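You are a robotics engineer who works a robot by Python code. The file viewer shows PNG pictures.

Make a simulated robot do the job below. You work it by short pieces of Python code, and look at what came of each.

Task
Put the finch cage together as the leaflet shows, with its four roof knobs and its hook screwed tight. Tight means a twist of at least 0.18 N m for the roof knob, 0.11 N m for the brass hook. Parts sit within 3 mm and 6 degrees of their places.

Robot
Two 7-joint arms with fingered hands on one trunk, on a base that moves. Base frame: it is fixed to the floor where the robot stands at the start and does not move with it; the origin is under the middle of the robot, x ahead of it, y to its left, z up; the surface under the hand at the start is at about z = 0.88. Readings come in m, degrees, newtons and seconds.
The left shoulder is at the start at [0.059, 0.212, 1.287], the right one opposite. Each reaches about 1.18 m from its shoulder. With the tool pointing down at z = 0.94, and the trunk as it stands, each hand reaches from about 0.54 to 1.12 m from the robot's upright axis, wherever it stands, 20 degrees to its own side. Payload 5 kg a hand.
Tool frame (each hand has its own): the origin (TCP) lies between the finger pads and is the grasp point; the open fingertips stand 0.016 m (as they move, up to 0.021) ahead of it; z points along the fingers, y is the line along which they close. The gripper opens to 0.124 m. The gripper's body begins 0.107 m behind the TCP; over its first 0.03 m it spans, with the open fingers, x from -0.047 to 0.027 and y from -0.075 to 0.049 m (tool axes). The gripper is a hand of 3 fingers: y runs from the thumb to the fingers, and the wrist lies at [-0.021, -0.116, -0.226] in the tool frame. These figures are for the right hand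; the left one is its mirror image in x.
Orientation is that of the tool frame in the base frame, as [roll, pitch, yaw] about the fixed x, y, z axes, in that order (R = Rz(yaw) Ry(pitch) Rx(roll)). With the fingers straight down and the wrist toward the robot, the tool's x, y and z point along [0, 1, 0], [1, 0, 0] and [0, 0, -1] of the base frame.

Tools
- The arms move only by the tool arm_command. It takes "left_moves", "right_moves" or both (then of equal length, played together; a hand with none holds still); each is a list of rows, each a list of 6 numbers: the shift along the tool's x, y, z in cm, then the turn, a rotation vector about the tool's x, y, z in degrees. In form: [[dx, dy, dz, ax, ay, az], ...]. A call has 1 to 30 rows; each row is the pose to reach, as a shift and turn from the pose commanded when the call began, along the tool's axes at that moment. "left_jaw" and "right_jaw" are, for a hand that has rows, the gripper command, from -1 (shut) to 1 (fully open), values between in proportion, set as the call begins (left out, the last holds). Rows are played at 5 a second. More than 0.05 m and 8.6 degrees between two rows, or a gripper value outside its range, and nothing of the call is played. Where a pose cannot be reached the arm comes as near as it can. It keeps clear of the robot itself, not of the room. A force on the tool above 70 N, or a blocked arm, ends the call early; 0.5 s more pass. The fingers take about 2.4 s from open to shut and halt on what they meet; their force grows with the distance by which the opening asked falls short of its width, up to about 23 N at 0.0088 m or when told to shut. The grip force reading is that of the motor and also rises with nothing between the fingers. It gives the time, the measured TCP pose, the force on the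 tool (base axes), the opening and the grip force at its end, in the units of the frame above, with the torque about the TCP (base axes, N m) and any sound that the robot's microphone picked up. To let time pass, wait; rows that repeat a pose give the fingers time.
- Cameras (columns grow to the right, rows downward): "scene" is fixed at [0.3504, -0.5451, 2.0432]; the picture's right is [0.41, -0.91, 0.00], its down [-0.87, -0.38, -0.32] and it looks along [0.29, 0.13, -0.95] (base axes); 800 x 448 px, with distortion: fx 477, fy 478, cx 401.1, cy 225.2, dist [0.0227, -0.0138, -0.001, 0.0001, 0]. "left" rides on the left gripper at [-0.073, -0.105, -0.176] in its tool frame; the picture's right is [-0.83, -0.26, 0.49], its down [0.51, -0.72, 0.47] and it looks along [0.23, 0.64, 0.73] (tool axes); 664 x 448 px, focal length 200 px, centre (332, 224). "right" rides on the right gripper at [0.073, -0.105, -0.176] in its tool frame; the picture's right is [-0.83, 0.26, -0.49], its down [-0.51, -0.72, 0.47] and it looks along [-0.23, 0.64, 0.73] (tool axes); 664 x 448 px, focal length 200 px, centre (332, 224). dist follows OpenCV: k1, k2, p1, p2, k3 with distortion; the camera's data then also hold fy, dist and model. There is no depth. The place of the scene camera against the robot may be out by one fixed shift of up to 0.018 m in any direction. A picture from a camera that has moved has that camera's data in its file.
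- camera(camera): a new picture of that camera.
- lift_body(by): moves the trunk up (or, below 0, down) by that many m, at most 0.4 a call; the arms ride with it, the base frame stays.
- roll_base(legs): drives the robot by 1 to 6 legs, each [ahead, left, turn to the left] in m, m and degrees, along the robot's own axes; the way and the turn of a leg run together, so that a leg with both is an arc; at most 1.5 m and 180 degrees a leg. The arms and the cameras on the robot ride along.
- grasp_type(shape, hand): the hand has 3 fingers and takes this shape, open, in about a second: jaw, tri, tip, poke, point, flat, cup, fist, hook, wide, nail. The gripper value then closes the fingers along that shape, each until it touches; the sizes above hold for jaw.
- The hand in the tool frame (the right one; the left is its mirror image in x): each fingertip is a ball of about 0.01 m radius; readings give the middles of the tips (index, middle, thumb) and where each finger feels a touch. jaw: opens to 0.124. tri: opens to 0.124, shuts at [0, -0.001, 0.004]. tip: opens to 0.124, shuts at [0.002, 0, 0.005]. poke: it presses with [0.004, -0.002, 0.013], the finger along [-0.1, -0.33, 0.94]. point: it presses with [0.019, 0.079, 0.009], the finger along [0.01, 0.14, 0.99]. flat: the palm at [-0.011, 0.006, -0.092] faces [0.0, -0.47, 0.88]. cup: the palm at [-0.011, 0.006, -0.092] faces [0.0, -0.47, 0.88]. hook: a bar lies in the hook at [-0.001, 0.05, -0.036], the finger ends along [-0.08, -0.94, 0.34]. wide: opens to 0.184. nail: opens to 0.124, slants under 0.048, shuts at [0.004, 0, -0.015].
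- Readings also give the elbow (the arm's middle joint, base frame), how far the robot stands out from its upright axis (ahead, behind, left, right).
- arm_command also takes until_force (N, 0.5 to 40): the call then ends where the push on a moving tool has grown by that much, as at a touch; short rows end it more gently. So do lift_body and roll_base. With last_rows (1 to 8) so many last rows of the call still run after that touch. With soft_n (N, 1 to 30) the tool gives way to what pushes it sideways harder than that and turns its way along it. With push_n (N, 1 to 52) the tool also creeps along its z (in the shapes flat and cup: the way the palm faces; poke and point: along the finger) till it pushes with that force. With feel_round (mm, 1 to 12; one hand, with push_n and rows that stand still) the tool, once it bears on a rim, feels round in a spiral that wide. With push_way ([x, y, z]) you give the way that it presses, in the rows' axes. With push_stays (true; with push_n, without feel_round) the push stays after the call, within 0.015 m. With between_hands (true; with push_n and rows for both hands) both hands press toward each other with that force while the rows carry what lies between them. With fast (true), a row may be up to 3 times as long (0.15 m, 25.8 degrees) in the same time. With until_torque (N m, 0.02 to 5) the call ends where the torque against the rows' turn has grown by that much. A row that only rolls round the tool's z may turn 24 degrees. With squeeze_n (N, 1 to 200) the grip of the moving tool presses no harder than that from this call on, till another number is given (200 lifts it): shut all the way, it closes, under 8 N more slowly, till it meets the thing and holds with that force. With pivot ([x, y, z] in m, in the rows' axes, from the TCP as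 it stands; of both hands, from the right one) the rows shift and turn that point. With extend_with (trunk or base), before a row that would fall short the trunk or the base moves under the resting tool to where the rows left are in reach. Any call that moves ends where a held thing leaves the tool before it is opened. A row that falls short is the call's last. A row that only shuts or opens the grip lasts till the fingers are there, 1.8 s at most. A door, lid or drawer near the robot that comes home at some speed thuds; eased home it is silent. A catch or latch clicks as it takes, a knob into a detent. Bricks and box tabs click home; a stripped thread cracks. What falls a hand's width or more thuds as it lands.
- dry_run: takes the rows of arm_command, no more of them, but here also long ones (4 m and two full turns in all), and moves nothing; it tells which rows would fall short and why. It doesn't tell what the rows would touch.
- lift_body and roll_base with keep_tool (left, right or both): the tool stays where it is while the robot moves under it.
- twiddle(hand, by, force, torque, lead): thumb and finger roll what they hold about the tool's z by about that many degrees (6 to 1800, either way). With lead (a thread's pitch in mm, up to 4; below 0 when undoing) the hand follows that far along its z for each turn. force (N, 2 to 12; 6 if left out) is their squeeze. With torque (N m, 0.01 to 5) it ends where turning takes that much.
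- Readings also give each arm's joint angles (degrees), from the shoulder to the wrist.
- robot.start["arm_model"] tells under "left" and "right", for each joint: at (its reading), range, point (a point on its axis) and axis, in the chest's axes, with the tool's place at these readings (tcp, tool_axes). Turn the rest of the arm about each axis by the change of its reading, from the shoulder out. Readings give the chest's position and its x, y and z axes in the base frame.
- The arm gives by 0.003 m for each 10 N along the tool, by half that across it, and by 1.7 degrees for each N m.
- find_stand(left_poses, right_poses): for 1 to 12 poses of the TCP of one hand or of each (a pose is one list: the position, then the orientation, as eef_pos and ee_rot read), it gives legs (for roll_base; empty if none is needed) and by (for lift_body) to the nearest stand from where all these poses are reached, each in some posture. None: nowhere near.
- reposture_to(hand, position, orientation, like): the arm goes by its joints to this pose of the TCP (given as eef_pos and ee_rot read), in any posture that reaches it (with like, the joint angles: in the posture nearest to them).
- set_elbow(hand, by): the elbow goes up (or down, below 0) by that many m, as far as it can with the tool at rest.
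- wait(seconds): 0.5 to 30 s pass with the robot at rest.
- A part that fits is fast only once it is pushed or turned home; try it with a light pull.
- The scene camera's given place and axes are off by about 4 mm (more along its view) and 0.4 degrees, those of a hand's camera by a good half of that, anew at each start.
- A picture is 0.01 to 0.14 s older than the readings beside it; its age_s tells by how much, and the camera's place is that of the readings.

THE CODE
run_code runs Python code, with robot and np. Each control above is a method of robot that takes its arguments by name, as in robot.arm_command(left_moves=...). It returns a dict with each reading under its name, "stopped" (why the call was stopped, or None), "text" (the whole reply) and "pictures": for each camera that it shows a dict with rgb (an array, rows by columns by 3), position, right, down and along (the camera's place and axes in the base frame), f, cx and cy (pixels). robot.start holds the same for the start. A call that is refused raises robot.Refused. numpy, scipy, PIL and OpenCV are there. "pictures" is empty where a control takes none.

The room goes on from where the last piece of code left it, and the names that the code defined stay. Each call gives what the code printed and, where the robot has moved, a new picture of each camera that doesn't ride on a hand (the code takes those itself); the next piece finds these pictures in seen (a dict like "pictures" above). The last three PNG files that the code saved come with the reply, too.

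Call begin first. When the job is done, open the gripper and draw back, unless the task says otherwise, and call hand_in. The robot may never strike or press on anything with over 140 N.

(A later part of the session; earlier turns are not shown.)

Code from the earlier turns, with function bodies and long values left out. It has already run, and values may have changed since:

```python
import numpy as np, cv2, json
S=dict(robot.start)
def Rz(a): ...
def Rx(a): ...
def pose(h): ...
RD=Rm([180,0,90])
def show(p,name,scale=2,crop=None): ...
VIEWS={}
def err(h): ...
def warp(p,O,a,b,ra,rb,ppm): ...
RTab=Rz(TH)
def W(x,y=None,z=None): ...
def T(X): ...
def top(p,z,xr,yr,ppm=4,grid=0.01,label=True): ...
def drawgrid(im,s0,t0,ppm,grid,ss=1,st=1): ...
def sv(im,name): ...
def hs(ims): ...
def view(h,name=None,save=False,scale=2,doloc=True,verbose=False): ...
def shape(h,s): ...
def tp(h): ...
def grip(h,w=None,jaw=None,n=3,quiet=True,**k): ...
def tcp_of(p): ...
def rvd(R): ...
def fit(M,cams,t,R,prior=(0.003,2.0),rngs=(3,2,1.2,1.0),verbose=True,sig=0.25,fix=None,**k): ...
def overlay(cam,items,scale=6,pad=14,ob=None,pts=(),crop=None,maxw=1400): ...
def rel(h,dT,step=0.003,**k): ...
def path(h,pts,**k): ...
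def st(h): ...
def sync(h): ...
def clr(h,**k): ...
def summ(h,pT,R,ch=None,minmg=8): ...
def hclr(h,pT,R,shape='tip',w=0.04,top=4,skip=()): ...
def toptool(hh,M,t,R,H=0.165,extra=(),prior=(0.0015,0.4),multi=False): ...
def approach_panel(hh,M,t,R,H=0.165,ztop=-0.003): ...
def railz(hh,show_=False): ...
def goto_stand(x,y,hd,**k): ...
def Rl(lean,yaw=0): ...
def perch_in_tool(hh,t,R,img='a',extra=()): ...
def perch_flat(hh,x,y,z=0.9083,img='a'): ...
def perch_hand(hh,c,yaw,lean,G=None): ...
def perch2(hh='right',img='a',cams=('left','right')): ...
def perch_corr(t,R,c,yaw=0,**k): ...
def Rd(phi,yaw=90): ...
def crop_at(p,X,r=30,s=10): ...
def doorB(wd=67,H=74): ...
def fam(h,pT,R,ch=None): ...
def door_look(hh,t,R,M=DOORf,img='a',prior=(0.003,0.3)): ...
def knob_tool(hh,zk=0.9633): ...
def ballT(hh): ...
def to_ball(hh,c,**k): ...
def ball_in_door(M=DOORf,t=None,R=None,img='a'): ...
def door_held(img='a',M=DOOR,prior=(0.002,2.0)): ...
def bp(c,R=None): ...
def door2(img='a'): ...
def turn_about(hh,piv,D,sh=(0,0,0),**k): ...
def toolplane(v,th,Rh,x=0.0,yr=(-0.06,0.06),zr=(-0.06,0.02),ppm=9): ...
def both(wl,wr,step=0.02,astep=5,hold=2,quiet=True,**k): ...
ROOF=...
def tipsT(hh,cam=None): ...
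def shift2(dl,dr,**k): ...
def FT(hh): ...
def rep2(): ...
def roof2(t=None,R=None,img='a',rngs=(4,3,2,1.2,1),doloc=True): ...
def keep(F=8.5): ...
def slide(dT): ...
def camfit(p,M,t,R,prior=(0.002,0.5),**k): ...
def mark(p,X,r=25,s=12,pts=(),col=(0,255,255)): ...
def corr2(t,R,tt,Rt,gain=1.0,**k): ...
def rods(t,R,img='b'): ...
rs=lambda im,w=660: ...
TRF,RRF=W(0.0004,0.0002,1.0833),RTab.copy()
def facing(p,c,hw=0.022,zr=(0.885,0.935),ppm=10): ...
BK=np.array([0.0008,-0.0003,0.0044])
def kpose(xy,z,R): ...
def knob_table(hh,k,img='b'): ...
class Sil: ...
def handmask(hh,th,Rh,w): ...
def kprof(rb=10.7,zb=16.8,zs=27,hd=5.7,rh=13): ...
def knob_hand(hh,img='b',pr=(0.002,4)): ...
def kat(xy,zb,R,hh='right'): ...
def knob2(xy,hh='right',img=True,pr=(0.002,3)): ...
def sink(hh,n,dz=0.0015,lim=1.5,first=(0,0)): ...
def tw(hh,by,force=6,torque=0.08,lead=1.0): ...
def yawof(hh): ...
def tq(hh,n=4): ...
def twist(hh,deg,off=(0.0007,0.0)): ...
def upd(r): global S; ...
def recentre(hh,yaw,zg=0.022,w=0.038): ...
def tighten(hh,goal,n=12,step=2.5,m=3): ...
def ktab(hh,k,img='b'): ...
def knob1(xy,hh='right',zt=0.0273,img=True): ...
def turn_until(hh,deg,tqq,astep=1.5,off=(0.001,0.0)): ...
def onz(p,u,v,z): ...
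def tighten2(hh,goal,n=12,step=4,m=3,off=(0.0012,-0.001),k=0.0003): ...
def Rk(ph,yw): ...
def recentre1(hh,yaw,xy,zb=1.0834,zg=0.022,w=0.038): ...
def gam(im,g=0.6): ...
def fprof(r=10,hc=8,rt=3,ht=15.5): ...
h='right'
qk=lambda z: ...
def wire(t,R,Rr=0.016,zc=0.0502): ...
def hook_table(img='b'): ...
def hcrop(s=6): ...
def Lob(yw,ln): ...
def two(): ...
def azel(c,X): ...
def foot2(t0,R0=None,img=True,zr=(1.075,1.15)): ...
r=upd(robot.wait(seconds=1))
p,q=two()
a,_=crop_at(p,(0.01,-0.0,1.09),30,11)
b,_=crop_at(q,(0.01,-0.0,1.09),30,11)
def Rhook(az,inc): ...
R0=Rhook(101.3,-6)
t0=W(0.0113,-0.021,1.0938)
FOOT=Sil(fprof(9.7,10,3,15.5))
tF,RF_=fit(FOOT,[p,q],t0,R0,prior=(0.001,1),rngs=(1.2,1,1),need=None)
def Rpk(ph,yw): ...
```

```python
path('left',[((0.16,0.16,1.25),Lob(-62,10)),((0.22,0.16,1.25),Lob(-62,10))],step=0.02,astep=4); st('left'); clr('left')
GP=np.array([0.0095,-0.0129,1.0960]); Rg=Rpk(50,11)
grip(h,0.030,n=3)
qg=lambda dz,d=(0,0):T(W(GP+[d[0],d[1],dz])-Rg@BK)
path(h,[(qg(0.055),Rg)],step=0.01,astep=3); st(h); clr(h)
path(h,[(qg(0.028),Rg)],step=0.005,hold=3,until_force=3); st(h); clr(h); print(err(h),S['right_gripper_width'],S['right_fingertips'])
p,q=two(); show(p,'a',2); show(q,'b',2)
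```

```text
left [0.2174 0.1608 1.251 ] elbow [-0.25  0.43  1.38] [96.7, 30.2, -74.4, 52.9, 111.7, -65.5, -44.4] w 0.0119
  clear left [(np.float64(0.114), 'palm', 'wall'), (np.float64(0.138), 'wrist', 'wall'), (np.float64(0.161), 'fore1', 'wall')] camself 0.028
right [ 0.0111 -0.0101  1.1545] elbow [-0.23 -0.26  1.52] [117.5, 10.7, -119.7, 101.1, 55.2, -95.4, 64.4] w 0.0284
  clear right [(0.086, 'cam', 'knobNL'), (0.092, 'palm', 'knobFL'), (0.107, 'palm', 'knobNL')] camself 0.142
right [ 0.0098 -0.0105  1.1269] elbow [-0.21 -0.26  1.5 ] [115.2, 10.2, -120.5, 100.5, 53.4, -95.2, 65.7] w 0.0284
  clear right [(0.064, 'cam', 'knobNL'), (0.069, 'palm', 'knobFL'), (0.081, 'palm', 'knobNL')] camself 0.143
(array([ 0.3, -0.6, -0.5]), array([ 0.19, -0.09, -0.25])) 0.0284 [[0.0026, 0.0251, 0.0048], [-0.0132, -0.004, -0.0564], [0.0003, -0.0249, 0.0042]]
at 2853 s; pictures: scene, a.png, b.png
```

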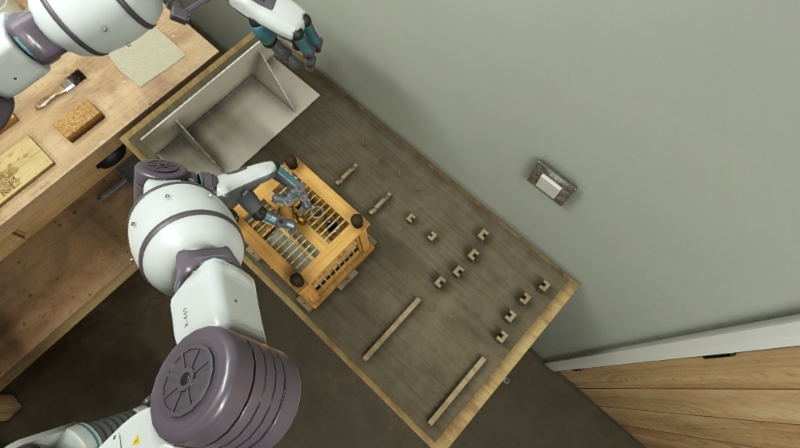

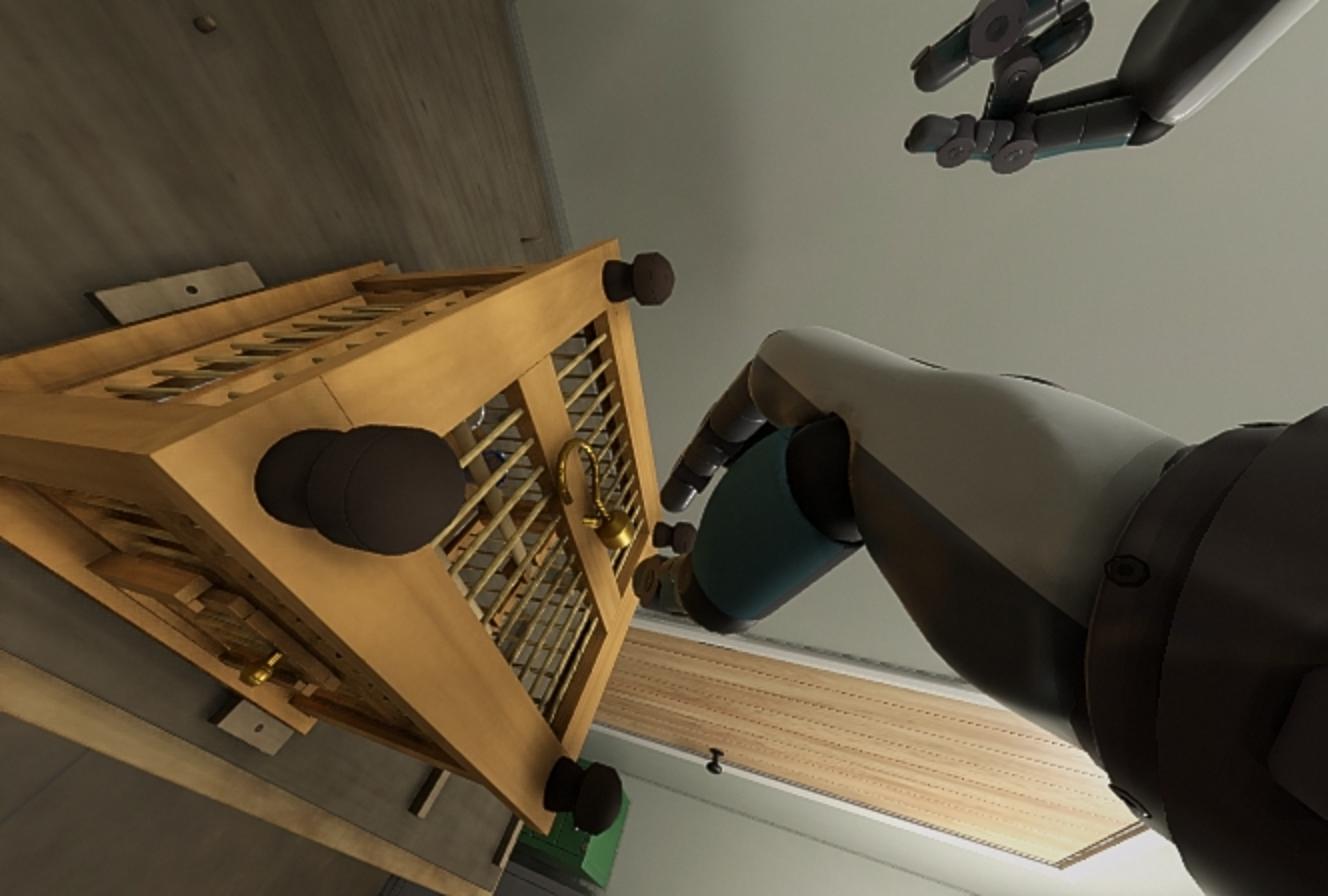

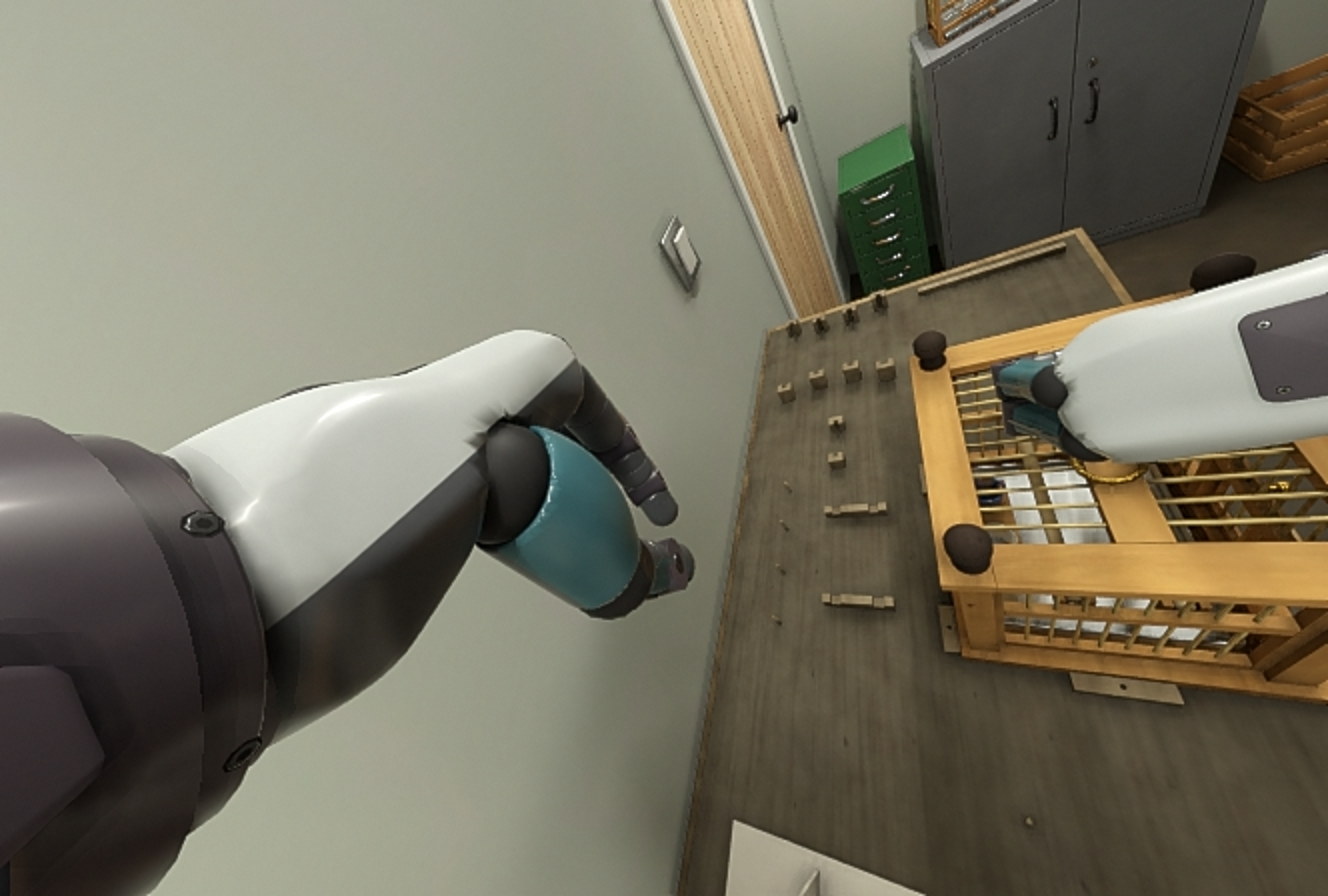

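```python
tF=W(0.0108,-0.0192,1.0947); RF_=Rhook(101,-7.5)
def pickerr(img='b'):
    p=camfit(view(h),ROOF,TRF,RRF); p=camfit(p,ROOF,TRF,RRF); VIEWS['kp']=p; th,Rh=tcp_of(p); ft=np.array(S['right_fingertips'])
    e=GP-T(th+Rh@BK); print('cam err',(e*1000).round(1),'read err',((GP-T(pose(h)[0]+pose(h)[1]@BK))*1000).round(1),'index',T(th+Rh@ft[0]),'thumb',T(th+Rh@ft[2]),'rot',rvd(Rh@pose(h)[1].T))
    if img: sv(overlay(p,[(FOOT,tF,RF_)],pad=25,scale=10,pts=np.r_[wire(tF,RF_),[th+Rh@ft[0],th+Rh@ft[2],W(0.0004,0.0002,1.092)]]),img)
    return e
FOOT.mask=None
e=pickerr()
```

```text
cam err [ -0.   -0.5 -29.2] read err [ -0.5   0.5 -27.4] index [ 0.0343 -0.0067  1.1236] thumb [-0.0146 -0.0173  1.1257] rot [ 0.208  -0.0206  0.3554]
at 2853 s; pictures: b.png
```

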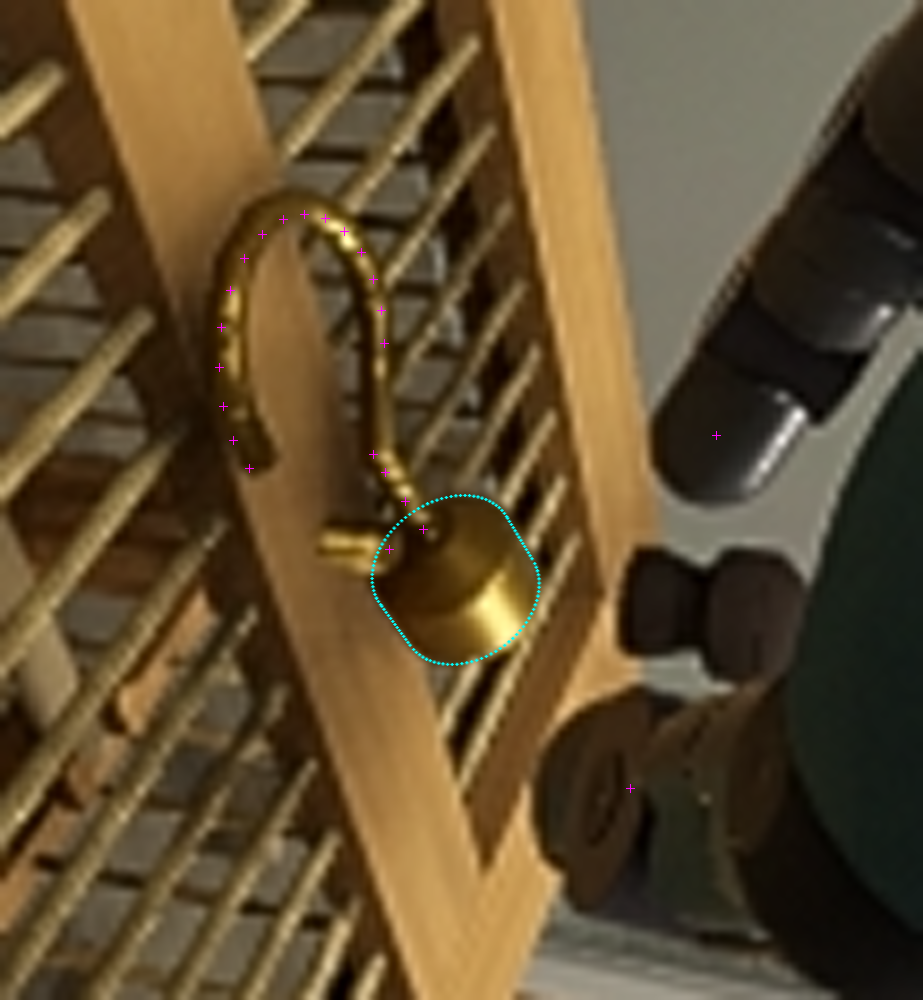

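```python
rel(h,(-0.0006,-0.0004,e[2]+0.007),step=0.004,quiet=True,hold=3,until_force=2.5); print(FT(h)); e=pickerr(None)
rel(h,(e[0]-0.0006,e[1],e[2]+0.003),step=0.002,quiet=True,hold=3); print(FT(h)); e=pickerr(None)
for i in range(3):
    if FT(h)[2]>0.7 or e[2]>-0.0003: break
    rel(h,(np.clip(e[0]-0.0006,-0.001,0.001)*0.7,np.clip(e[1],-0.001,0.001)*0.7,max(e[2],-0.0012)),step=0.002,quiet=True,hold=3); print(FT(h),S.get('right_touch')); e=pickerr(None)
e=pickerr(); clr(h)
```

```text
[-0.06 -0.27  0.01]
cam err [ 0.3  0.9 -7.5] read err [-1.   0.2 -6.5] index [ 0.034  -0.008   1.1019] thumb [-0.0149 -0.0187  1.1039] rot [ 0.1661 -0.0539  0.3481]
[0.15 0.05 0.18]
cam err [ 1.5 -0.2 -3.3] read err [ 1.2 -0.1 -2.4] index [ 0.0328 -0.007   1.0977] thumb [-0.0161 -0.0176  1.0997] rot [ 0.2659 -0.0551  0.3545]
[-0.05 -0.42 -0.49] None
cam err [ 0.7 -0.8 -2.2] read err [-0.4 -0.8 -1.8] index [ 0.0335 -0.0064  1.0966] thumb [-0.0153 -0.017   1.0986] rot [ 0.1793 -0.0247  0.3506]
[ 0.39  0.03 -0.07] None
cam err [-0.3  0.  -0.8] read err [-2.1 -0.9  0.5] index [ 0.0345 -0.0072  1.0952] thumb [-0.0143 -0.0178  1.0973] rot [ 0.1792 -0.0355  0.3426]
[ 0.06 -0.2   0.03] None
cam err [0.7 0.7 0.6] read err [-0.4  0.9  2.3] index [ 0.0336 -0.0079  1.0938] thumb [-0.0153 -0.0185  1.0959] rot [ 0.183  -0.0137  0.3509]
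cam err [0.7 0.7 0.6] read err [-0.4  0.9  2.3] index [ 0.0336 -0.0079  1.0938] thumb [-0.0153 -0.0185  1.0959] rot [ 0.1825 -0.0151  0.3514]
  clear right [(0.043, 'cam', 'knobNL'), (0.047, 'palm', 'knobFL'), (0.054, 'palm', 'roof')] camself 0.145
at 2859 s; pictures: scene, b.png
```

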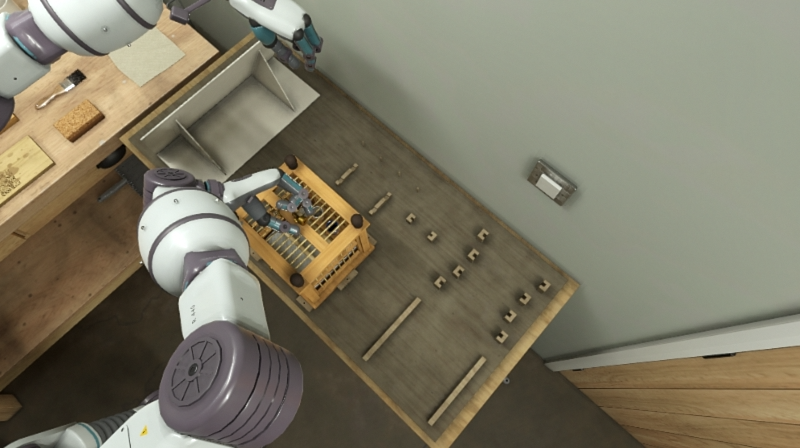

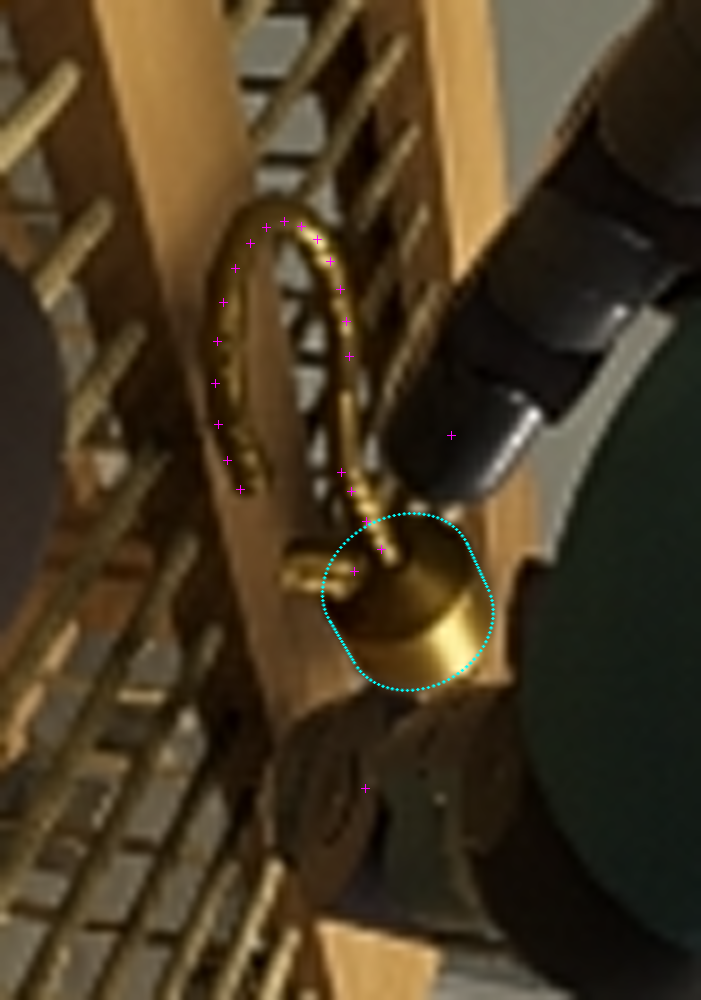

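```python
rel(h,(0.0002,0.0002,0.0004),quiet=True,hold=3); e=pickerr(None)
r=grip(h,jaw=-1,n=8,squeeze_n=6); print(S.get('right_touch'),S['right_gripper_width'],S['right_grip_force'],S['right_fingertips'],FT(h))
e=pickerr()
```

```text
cam err [-0.2 -0.  -0.4] read err [-0.1 -0.9  0.8] index [ 0.0345 -0.0072  1.0948] thumb [-0.0144 -0.0178  1.0968] rot [ 0.1665 -0.0471  0.3366]
[[0.0026, 0.009, 0.0043], None, [0.0018, -0.0115, 0.0039]] 0.0147 5.9 [[0.0021, 0.0168, 0.0051], [-0.0128, -0.0039, -0.0701], [-0.0001, -0.0187, 0.0028]] [-0.05  0.03  0.07]
cam err [-0.2 -0.  -0.4] read err [-0.1 -0.9  0.8] index [ 0.0265 -0.0093  1.0949] thumb [-0.0084 -0.0158  1.098 ] rot [ 0.1701 -0.0569  0.344 ]
at 2862 s; pictures: scene, b.png
```

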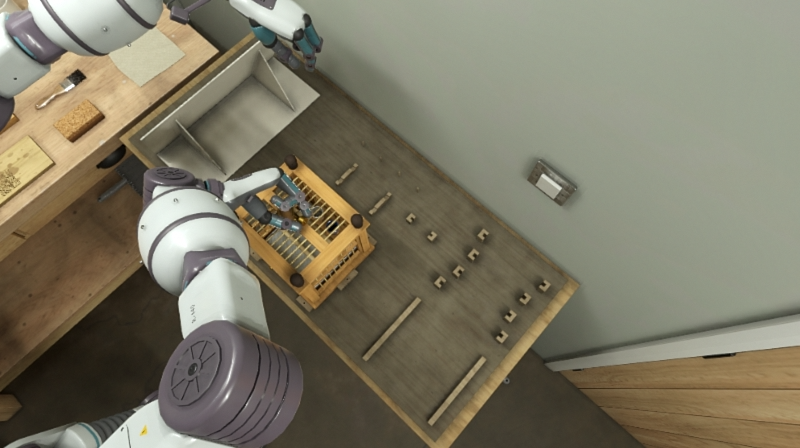

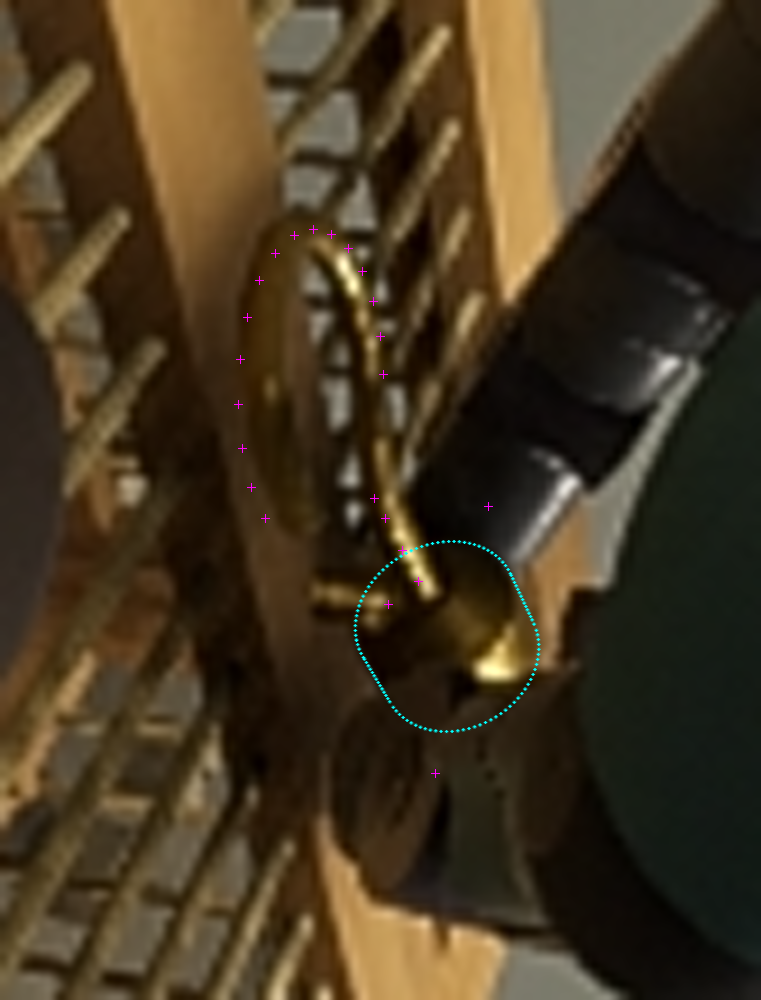

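```python
def hcrop2(s=6):
    p=view(h,'hk'); return cv2.resize(p['rgb'][222:302,295:360],None,fx=s,fy=s,interpolation=cv2.INTER_CUBIC)
ims=[hcrop2()]
for dz in (0.003,0.006,0.015):
    r=rel(h,(0,0,dz),step=0.002,quiet=True,hold=3); print(tp(h),FT(h),S.get('right_touch'),S['right_gripper_width'],S['right_grip_force']); ims.append(hcrop2())
    if r['stopped']: break
sv(gam(hs(ims),0.6),'b')
```

```text
[ 0.0094 -0.0095  1.1007] [ 0.32  0.27 -0.67] [[0.003, 0.0092, 0.0062], None, [0.0017, -0.0115, 0.006]] 0.0119 3.3
[ 0.0104 -0.0104  1.1081] [ 0.34 -0.37  0.69] [[0.005, 0.0061, 0.0068], None, [0.0036, -0.0073, 0.0069]] 0.0118 3.4
   !! stopped in row 6 (right hand) the held thing left the tool; the commanded pose is now the measured one
t=2866.2 stop=stopped in row 6 (right hand): the held thing left the tool; the commanded pose is now the measured one pos=[0.5548, -0.2123, 1.1141] rot=[179.9, 49.8, 82.2] F=[0.7, 1.4, 1.3] T=[0.0, 0.0, -0.03] w=0.0 gf=0.1
   > right_touch: [[0.0075, 0.0052, 0.011], -, -]
   > right joints allow a turn about the tool's z of: [80.0, -170.0]
   > stopped in row 6 (right hand): the held thing left the tool; the commanded pose is now the measured one
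   err [ 0.9 -0.4 -7.8] [ 0.19 -0.09 -0.25]
[ 0.0095 -0.0102  1.1141] [0.22 1.55 1.3 ] [[0.0075, 0.0052, 0.011], None, None] 0.0 0.1
at 2866 s; pictures: scene, b.png
```

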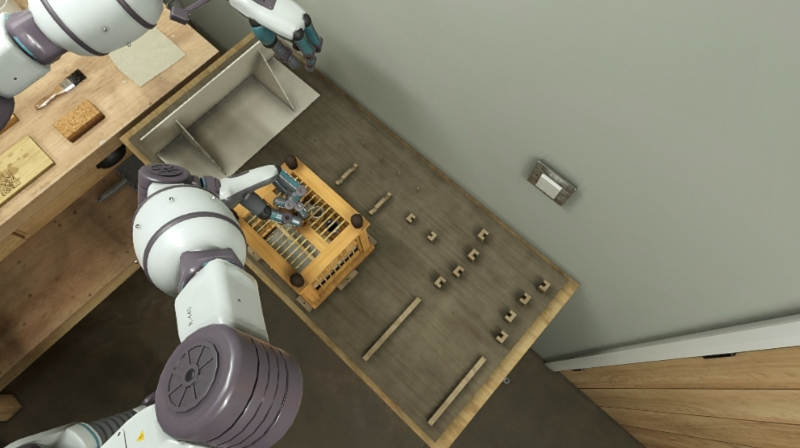

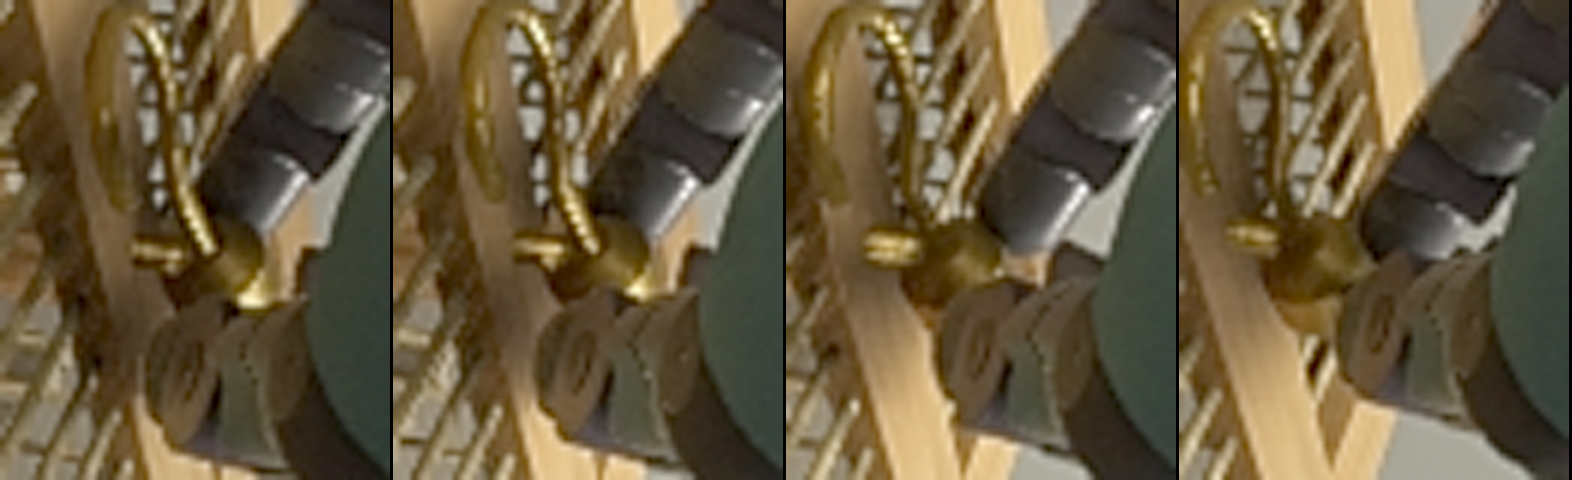

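```python
sync(h); rel(h,(0,0,0.04),step=0.006,quiet=True)
grip(h,0.03,n=5,squeeze_n=200)
path(h,[((0.0,0.0,1.19),Rpk(20,11)),((0.0,0.0,1.19),Rl(0,15))],step=0.01,astep=4)
shape(h,'nail'); print(S['right_fingertips'],S['right_gripper_width'])
grip(h,0.02,n=9); print(S['right_fingertips'],S['right_gripper_width'],S['right_grip_force'])
path('left',[((0.13,0.13,1.21),Lob(-65,20)),((0.12,0.11,1.18),Lob(-65,30))],step=0.02,astep=4); st('left'); clr('left')
p,q=two(); show(q,'a',2)
sv(hs([gam(top(c_,1.088,(-0.03,0.04),(-0.04,0.06),ppm=7),0.8) for c_ in (p,q)]),'b')
```

```text
[[0.0002, 0.0668, 0.0029], [-0.0133, -0.0041, -0.057], [0.0001, -0.0709, 0.0031]] 0.113
[[0.0046, 0.0202, -0.0144], [-0.0129, -0.0048, -0.0576], [0.0029, -0.0203, -0.0169]] 0.0203 0.1
left [0.1192 0.1097 1.1815] elbow [-0.33  0.53  1.27] [78.9, 44.3, -66.5, 82.7, 118.6, -42.9, -47.4] w 0.0119
  clear left [(0.072, 'fore', 'leaflet'), (0.094, 'fore1', 'leaflet'), (0.096, 'wrist', 'leaflet')] camself 0.06
at 2881 s; pictures: scene, a.png, b.png
```

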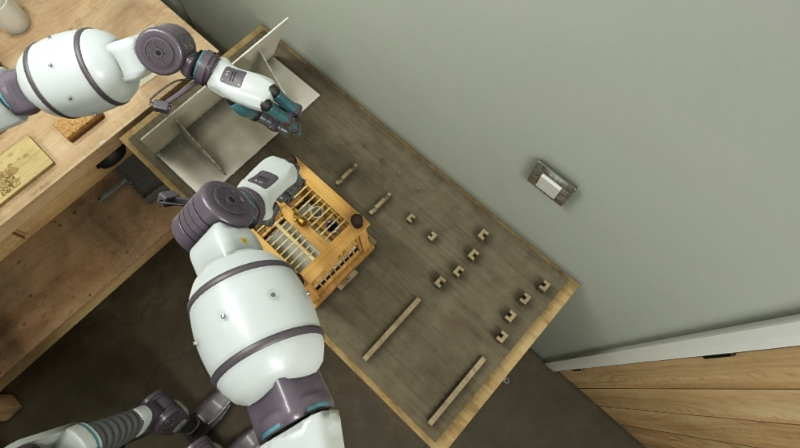

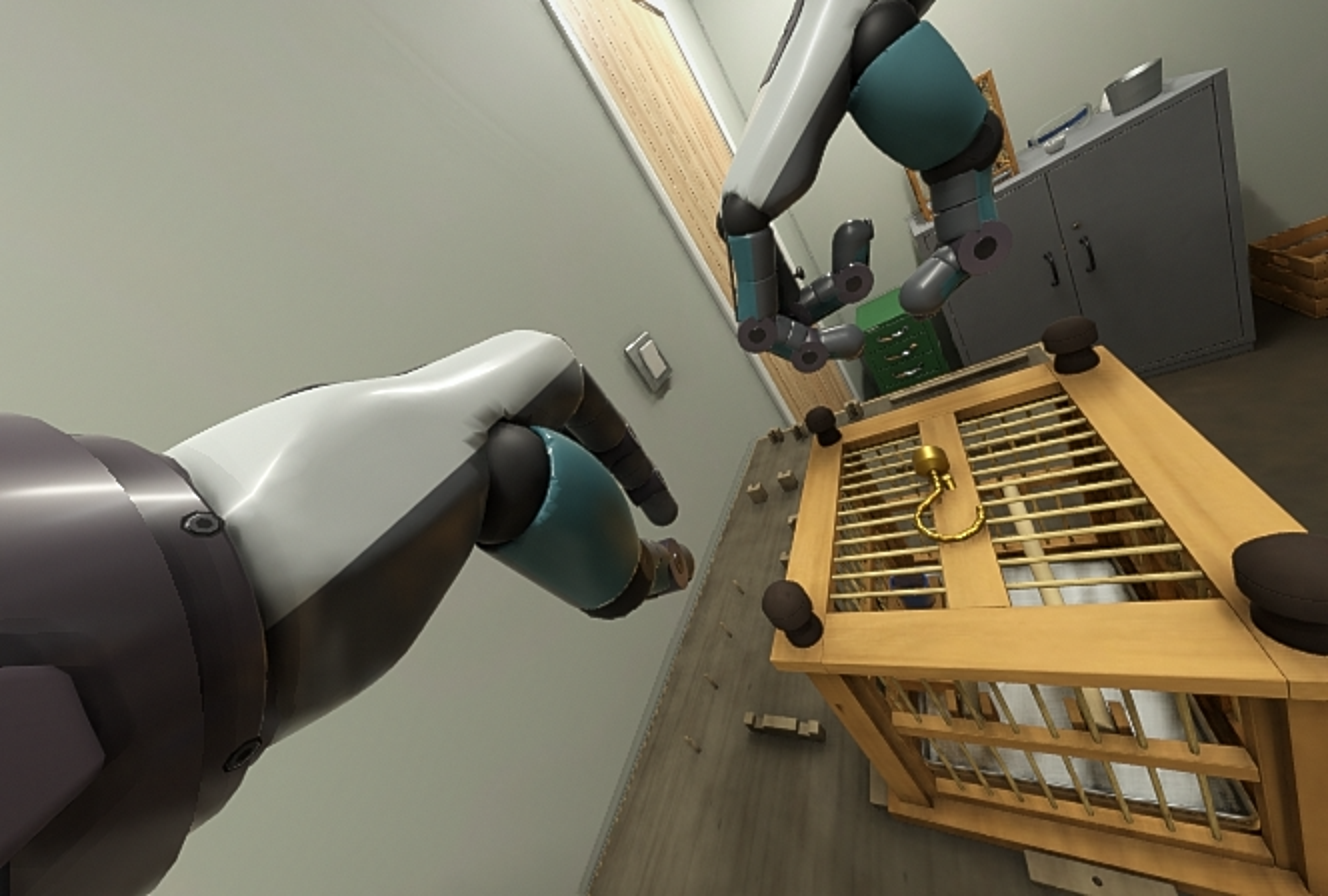

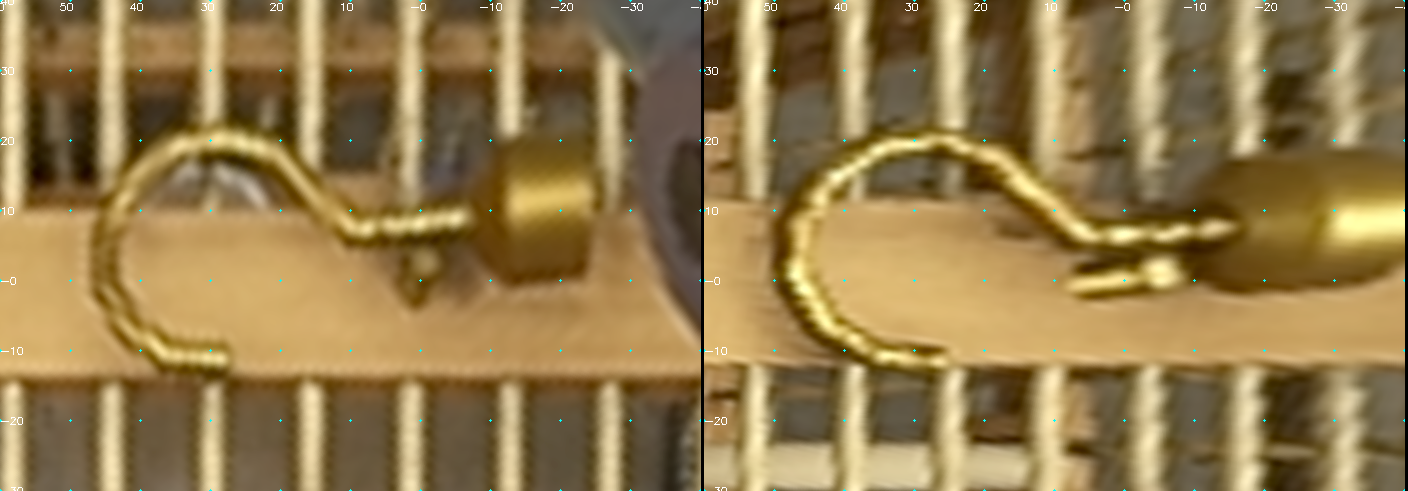

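```python
def tipview(hw=0.05,zr=(-0.05,0.008),ppm=7):
    p,q=two(); th,Rh=tcp_of(p); im=gam(warp(q,th+Rh@np.array([0.004,0,0]),-Rh[:,1],Rh[:,2],(-hw,hw),zr,ppm),0.6).copy(); drawgrid(im,-hw,zr[0],ppm,0.005,-1,1)
    for f_ in (S['right_fingertips'][0],S['right_fingertips'][2]):
        cv2.circle(im,(int((-f_[1]+hw)*1000*ppm),int((f_[2]-zr[0])*1000*ppm)),int(10*ppm),(255,0,255),1)
    return im
ims=[]
for w_ in (0.013,0.007,0.003):
    grip(h,w_,n=6); print(w_,S['right_fingertips'],S['right_gripper_width'],S['right_grip_force']); ims.append(tipview())
for i in range(3): upd(robot.wait(seconds=2)); print(S['right_fingertips'],S['right_gripper_width'],S['right_grip_force'])
ims.append(tipview())
sv(np.vstack([hs(ims[:2]),hs(ims[2:])]),'b'); print(azel(VIEWS['kq'],tp(h)+[0,0,0.015]))
```

```text
0.013 [[0.0058, 0.0173, -0.0148], [-0.013, -0.0036, -0.0562], [0.0033, -0.018, -0.016]] 0.0132 0.1
0.007 [[0.0059, 0.0122, -0.0147], [-0.013, -0.0036, -0.0562], [0.0026, -0.0143, -0.0166]] 0.0067 0.0
0.003 [[0.0063, 0.0116, -0.0146], [-0.013, -0.0036, -0.0562], [0.0033, -0.0122, -0.016]] 0.0021 0.1
[[0.0063, 0.0116, -0.0146], [-0.013, -0.0036, -0.0562], [0.0033, -0.0122, -0.016]] 0.0021 0.1
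[[0.0063, 0.0116, -0.0146], [-0.013, -0.0036, -0.0562], [0.0033, -0.0122, -0.016]] 0.0021 0.1
[[0.0063, 0.0116, -0.0146], [-0.013, -0.0036, -0.0562], [0.0033, -0.0122, -0.016]] 0.0021 0.1
(np.float64(-84.2), np.float64(18.0), np.float64(0.254))
at 2892 s; pictures: scene, b.png
```

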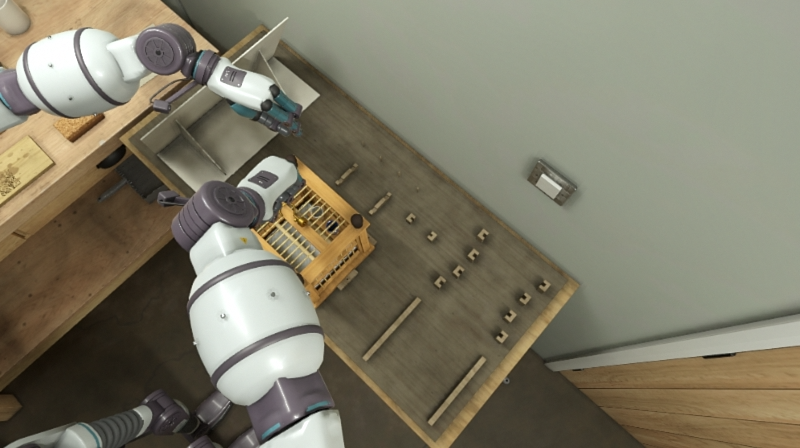

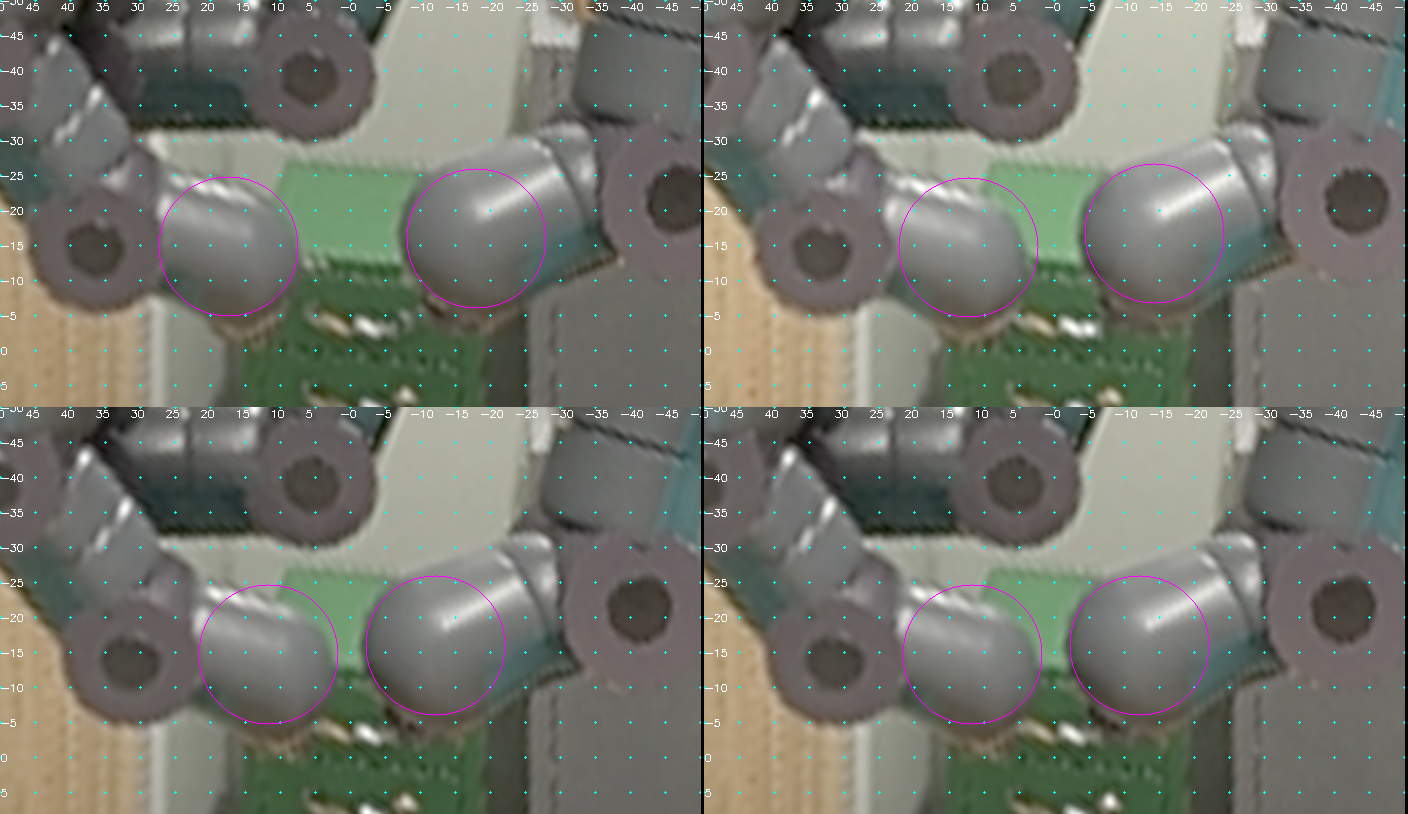

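```python
shape(h,'tip'); grip(h,0.030,n=9); print(S['right_fingertips'],S['right_gripper_width'])
path(h,[((0.028,-0.035,1.16),Rl(0,5))],step=0.01,astep=3,hold=3)
p,q=two(); FOOT=Sil(fprof(10,10,3,15.5))
t0=W(0.008,-0.0215,1.0947); R0=Rhook(95,-7.5)
tF,RF_=fit(FOOT,[p,q],t0,R0,prior=(0.001,0.5),rngs=(1.5,1.2,1,1),need=None); a_=RTab.T@RF_[:,2]; print(T(tF),np.degrees(np.arctan2(a_[1],a_[0])).round(1),np.degrees(np.arcsin(a_[2])).round(1))
sv(hs([overlay(c_,[(FOOT,tF,RF_)],pad=12,ob=o_,scale=10,pts=wire(tF,RF_)) for c_,o_ in zip((p,q),fit.ob)]),'a')
sv(tipview(zr=(-0.035,0.023),ppm=9),'b')
```

```text
[[0.002, 0.0245, 0.0053], [-0.013, -0.0036, -0.0562], [-0.0001, -0.0252, 0.0033]] 0.03
  fit n [172, 116] med 0.2 d [-0.2 -0.   0.5] [-0.3  -3.56 -0.01] sd [0.13 0.06 0.09] [0.53 0.83 0.5 ]
[ 0.008  -0.021   1.0948] 95.3 -3.9
at 2899 s; pictures: scene, a.png, b.png
```

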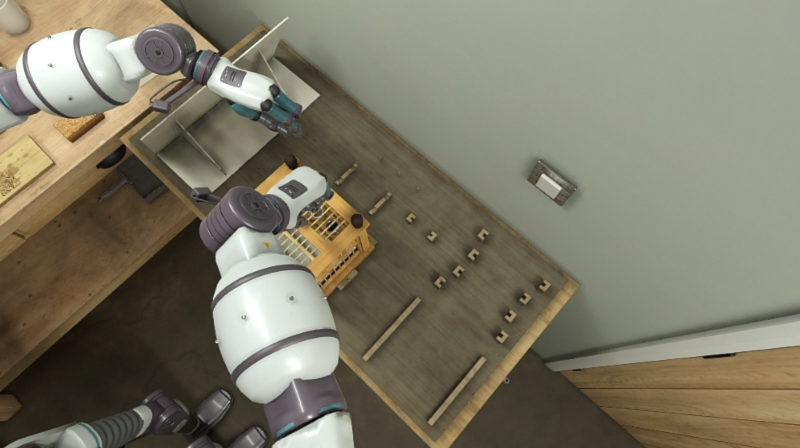

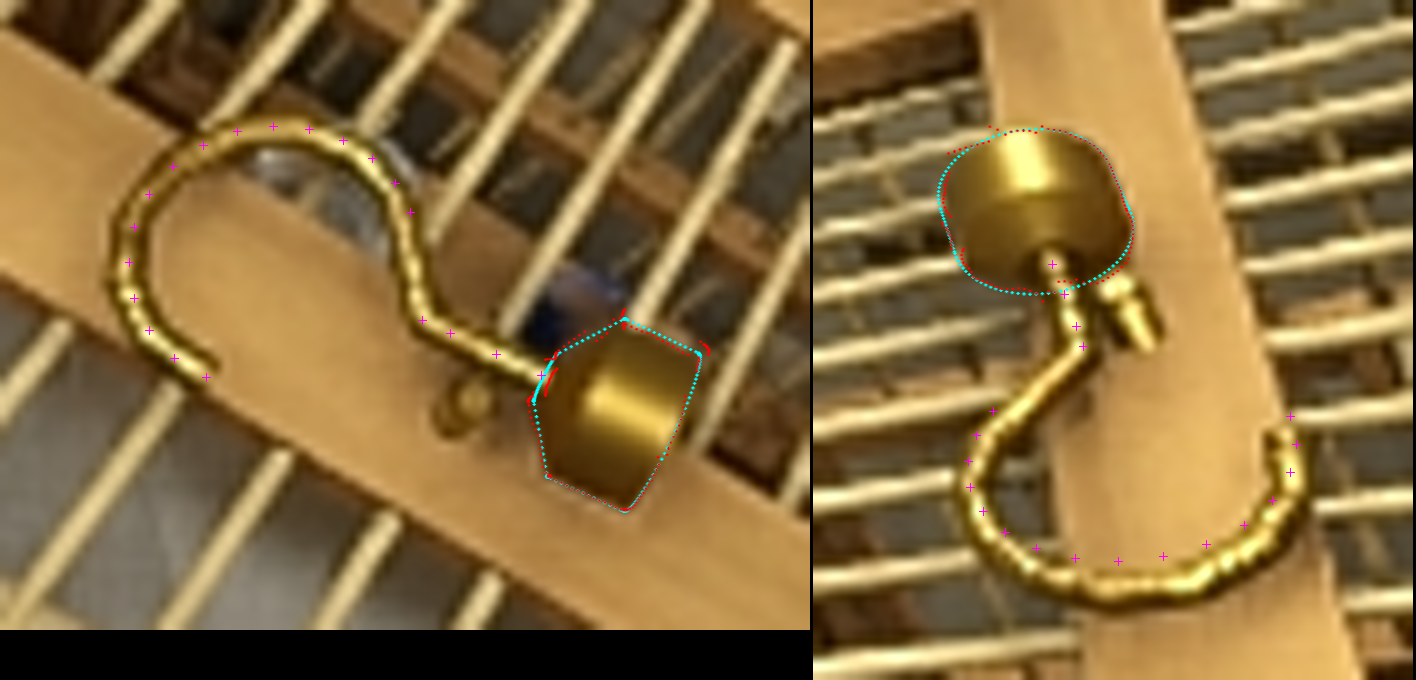

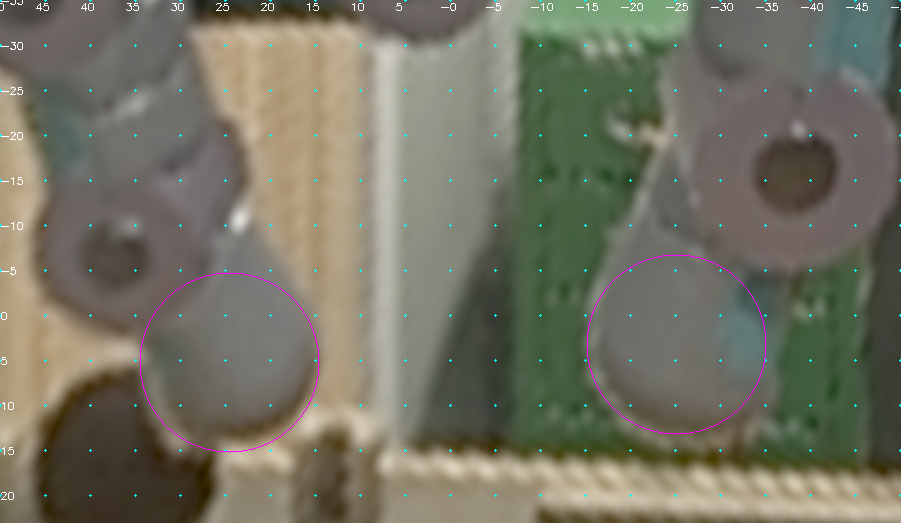

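```python
tF=W(0.008,-0.021,1.0948); RF_=Rhook(95.3,-7.5)
GP=np.array([0.0076,-0.0163,1.0935]); Rg=Rl(0,5.3)
path(h,[(qg(0.03),Rg)],step=0.006,hold=3); e=pickerr(None)
rel(h,(e[0],e[1],e[2]+0.007),step=0.004,quiet=True,hold=3,until_force=2.5); print(FT(h)); e=pickerr(None)
rel(h,(e[0],e[1],e[2]+0.003),step=0.002,quiet=True,hold=3); print(FT(h)); e=pickerr(None)
for i in range(4):
    if FT(h)[2]>0.7 or e[2]>-0.0004: break
    rel(h,(np.clip(e[0],-0.001,0.001)*0.7,np.clip(e[1],-0.001,0.001)*0.7,max(e[2],-0.0012)),step=0.002,quiet=True,hold=3); print(FT(h),S.get('right_touch')); e=pickerr(None)
e=pickerr('a'); sv(tipview(zr=(-0.035,0.023),ppm=9),'b')
```

```text
cam err [  1.3   0.8 -30.8] read err [ -0.    0.2 -30.2] index [ 0.0309 -0.0136  1.1233] thumb [-0.0184 -0.0204  1.1255] rot [0.3541 0.0419 0.2703]
[0.37 0.19 0.13]
cam err [ 0.2 -0.6 -6.7] read err [-0.4 -1.5 -6.6] index [ 0.032  -0.0122  1.0992] thumb [-0.0173 -0.0189  1.1013] rot [0.2001 0.0561 0.2389]
[-0.01  0.06 -0.27]
cam err [ 0.1 -0.6 -2.3] read err [-1.  -0.4 -1.5] index [ 0.032  -0.0122  1.0948] thumb [-0.0173 -0.0189  1.097 ] rot [0.1465 0.0722 0.2077]
[0.05 0.04 0.04] None
cam err [-0.5  0.2 -1.3] read err [-1.2 -0.7  0.3] index [ 0.0327 -0.013   1.0938] thumb [-0.0166 -0.0197  1.096 ] rot [0.2399 0.0849 0.2334]
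[-0.17  0.08  0.13] None
cam err [-0.5  0.2 -0.3] read err [-2.3 -0.4  1.1] index [ 0.0326 -0.013   1.0928] thumb [-0.0166 -0.0197  1.095 ] rot [0.1887 0.0551 0.2254]
cam err [-0.5  0.2 -0.3] read err [-2.3 -0.4  1.1] index [ 0.0326 -0.013   1.0928] thumb [-0.0166 -0.0197  1.095 ] rot [0.187  0.0575 0.2259]
at 2906 s; pictures: scene, a.png, b.png
```

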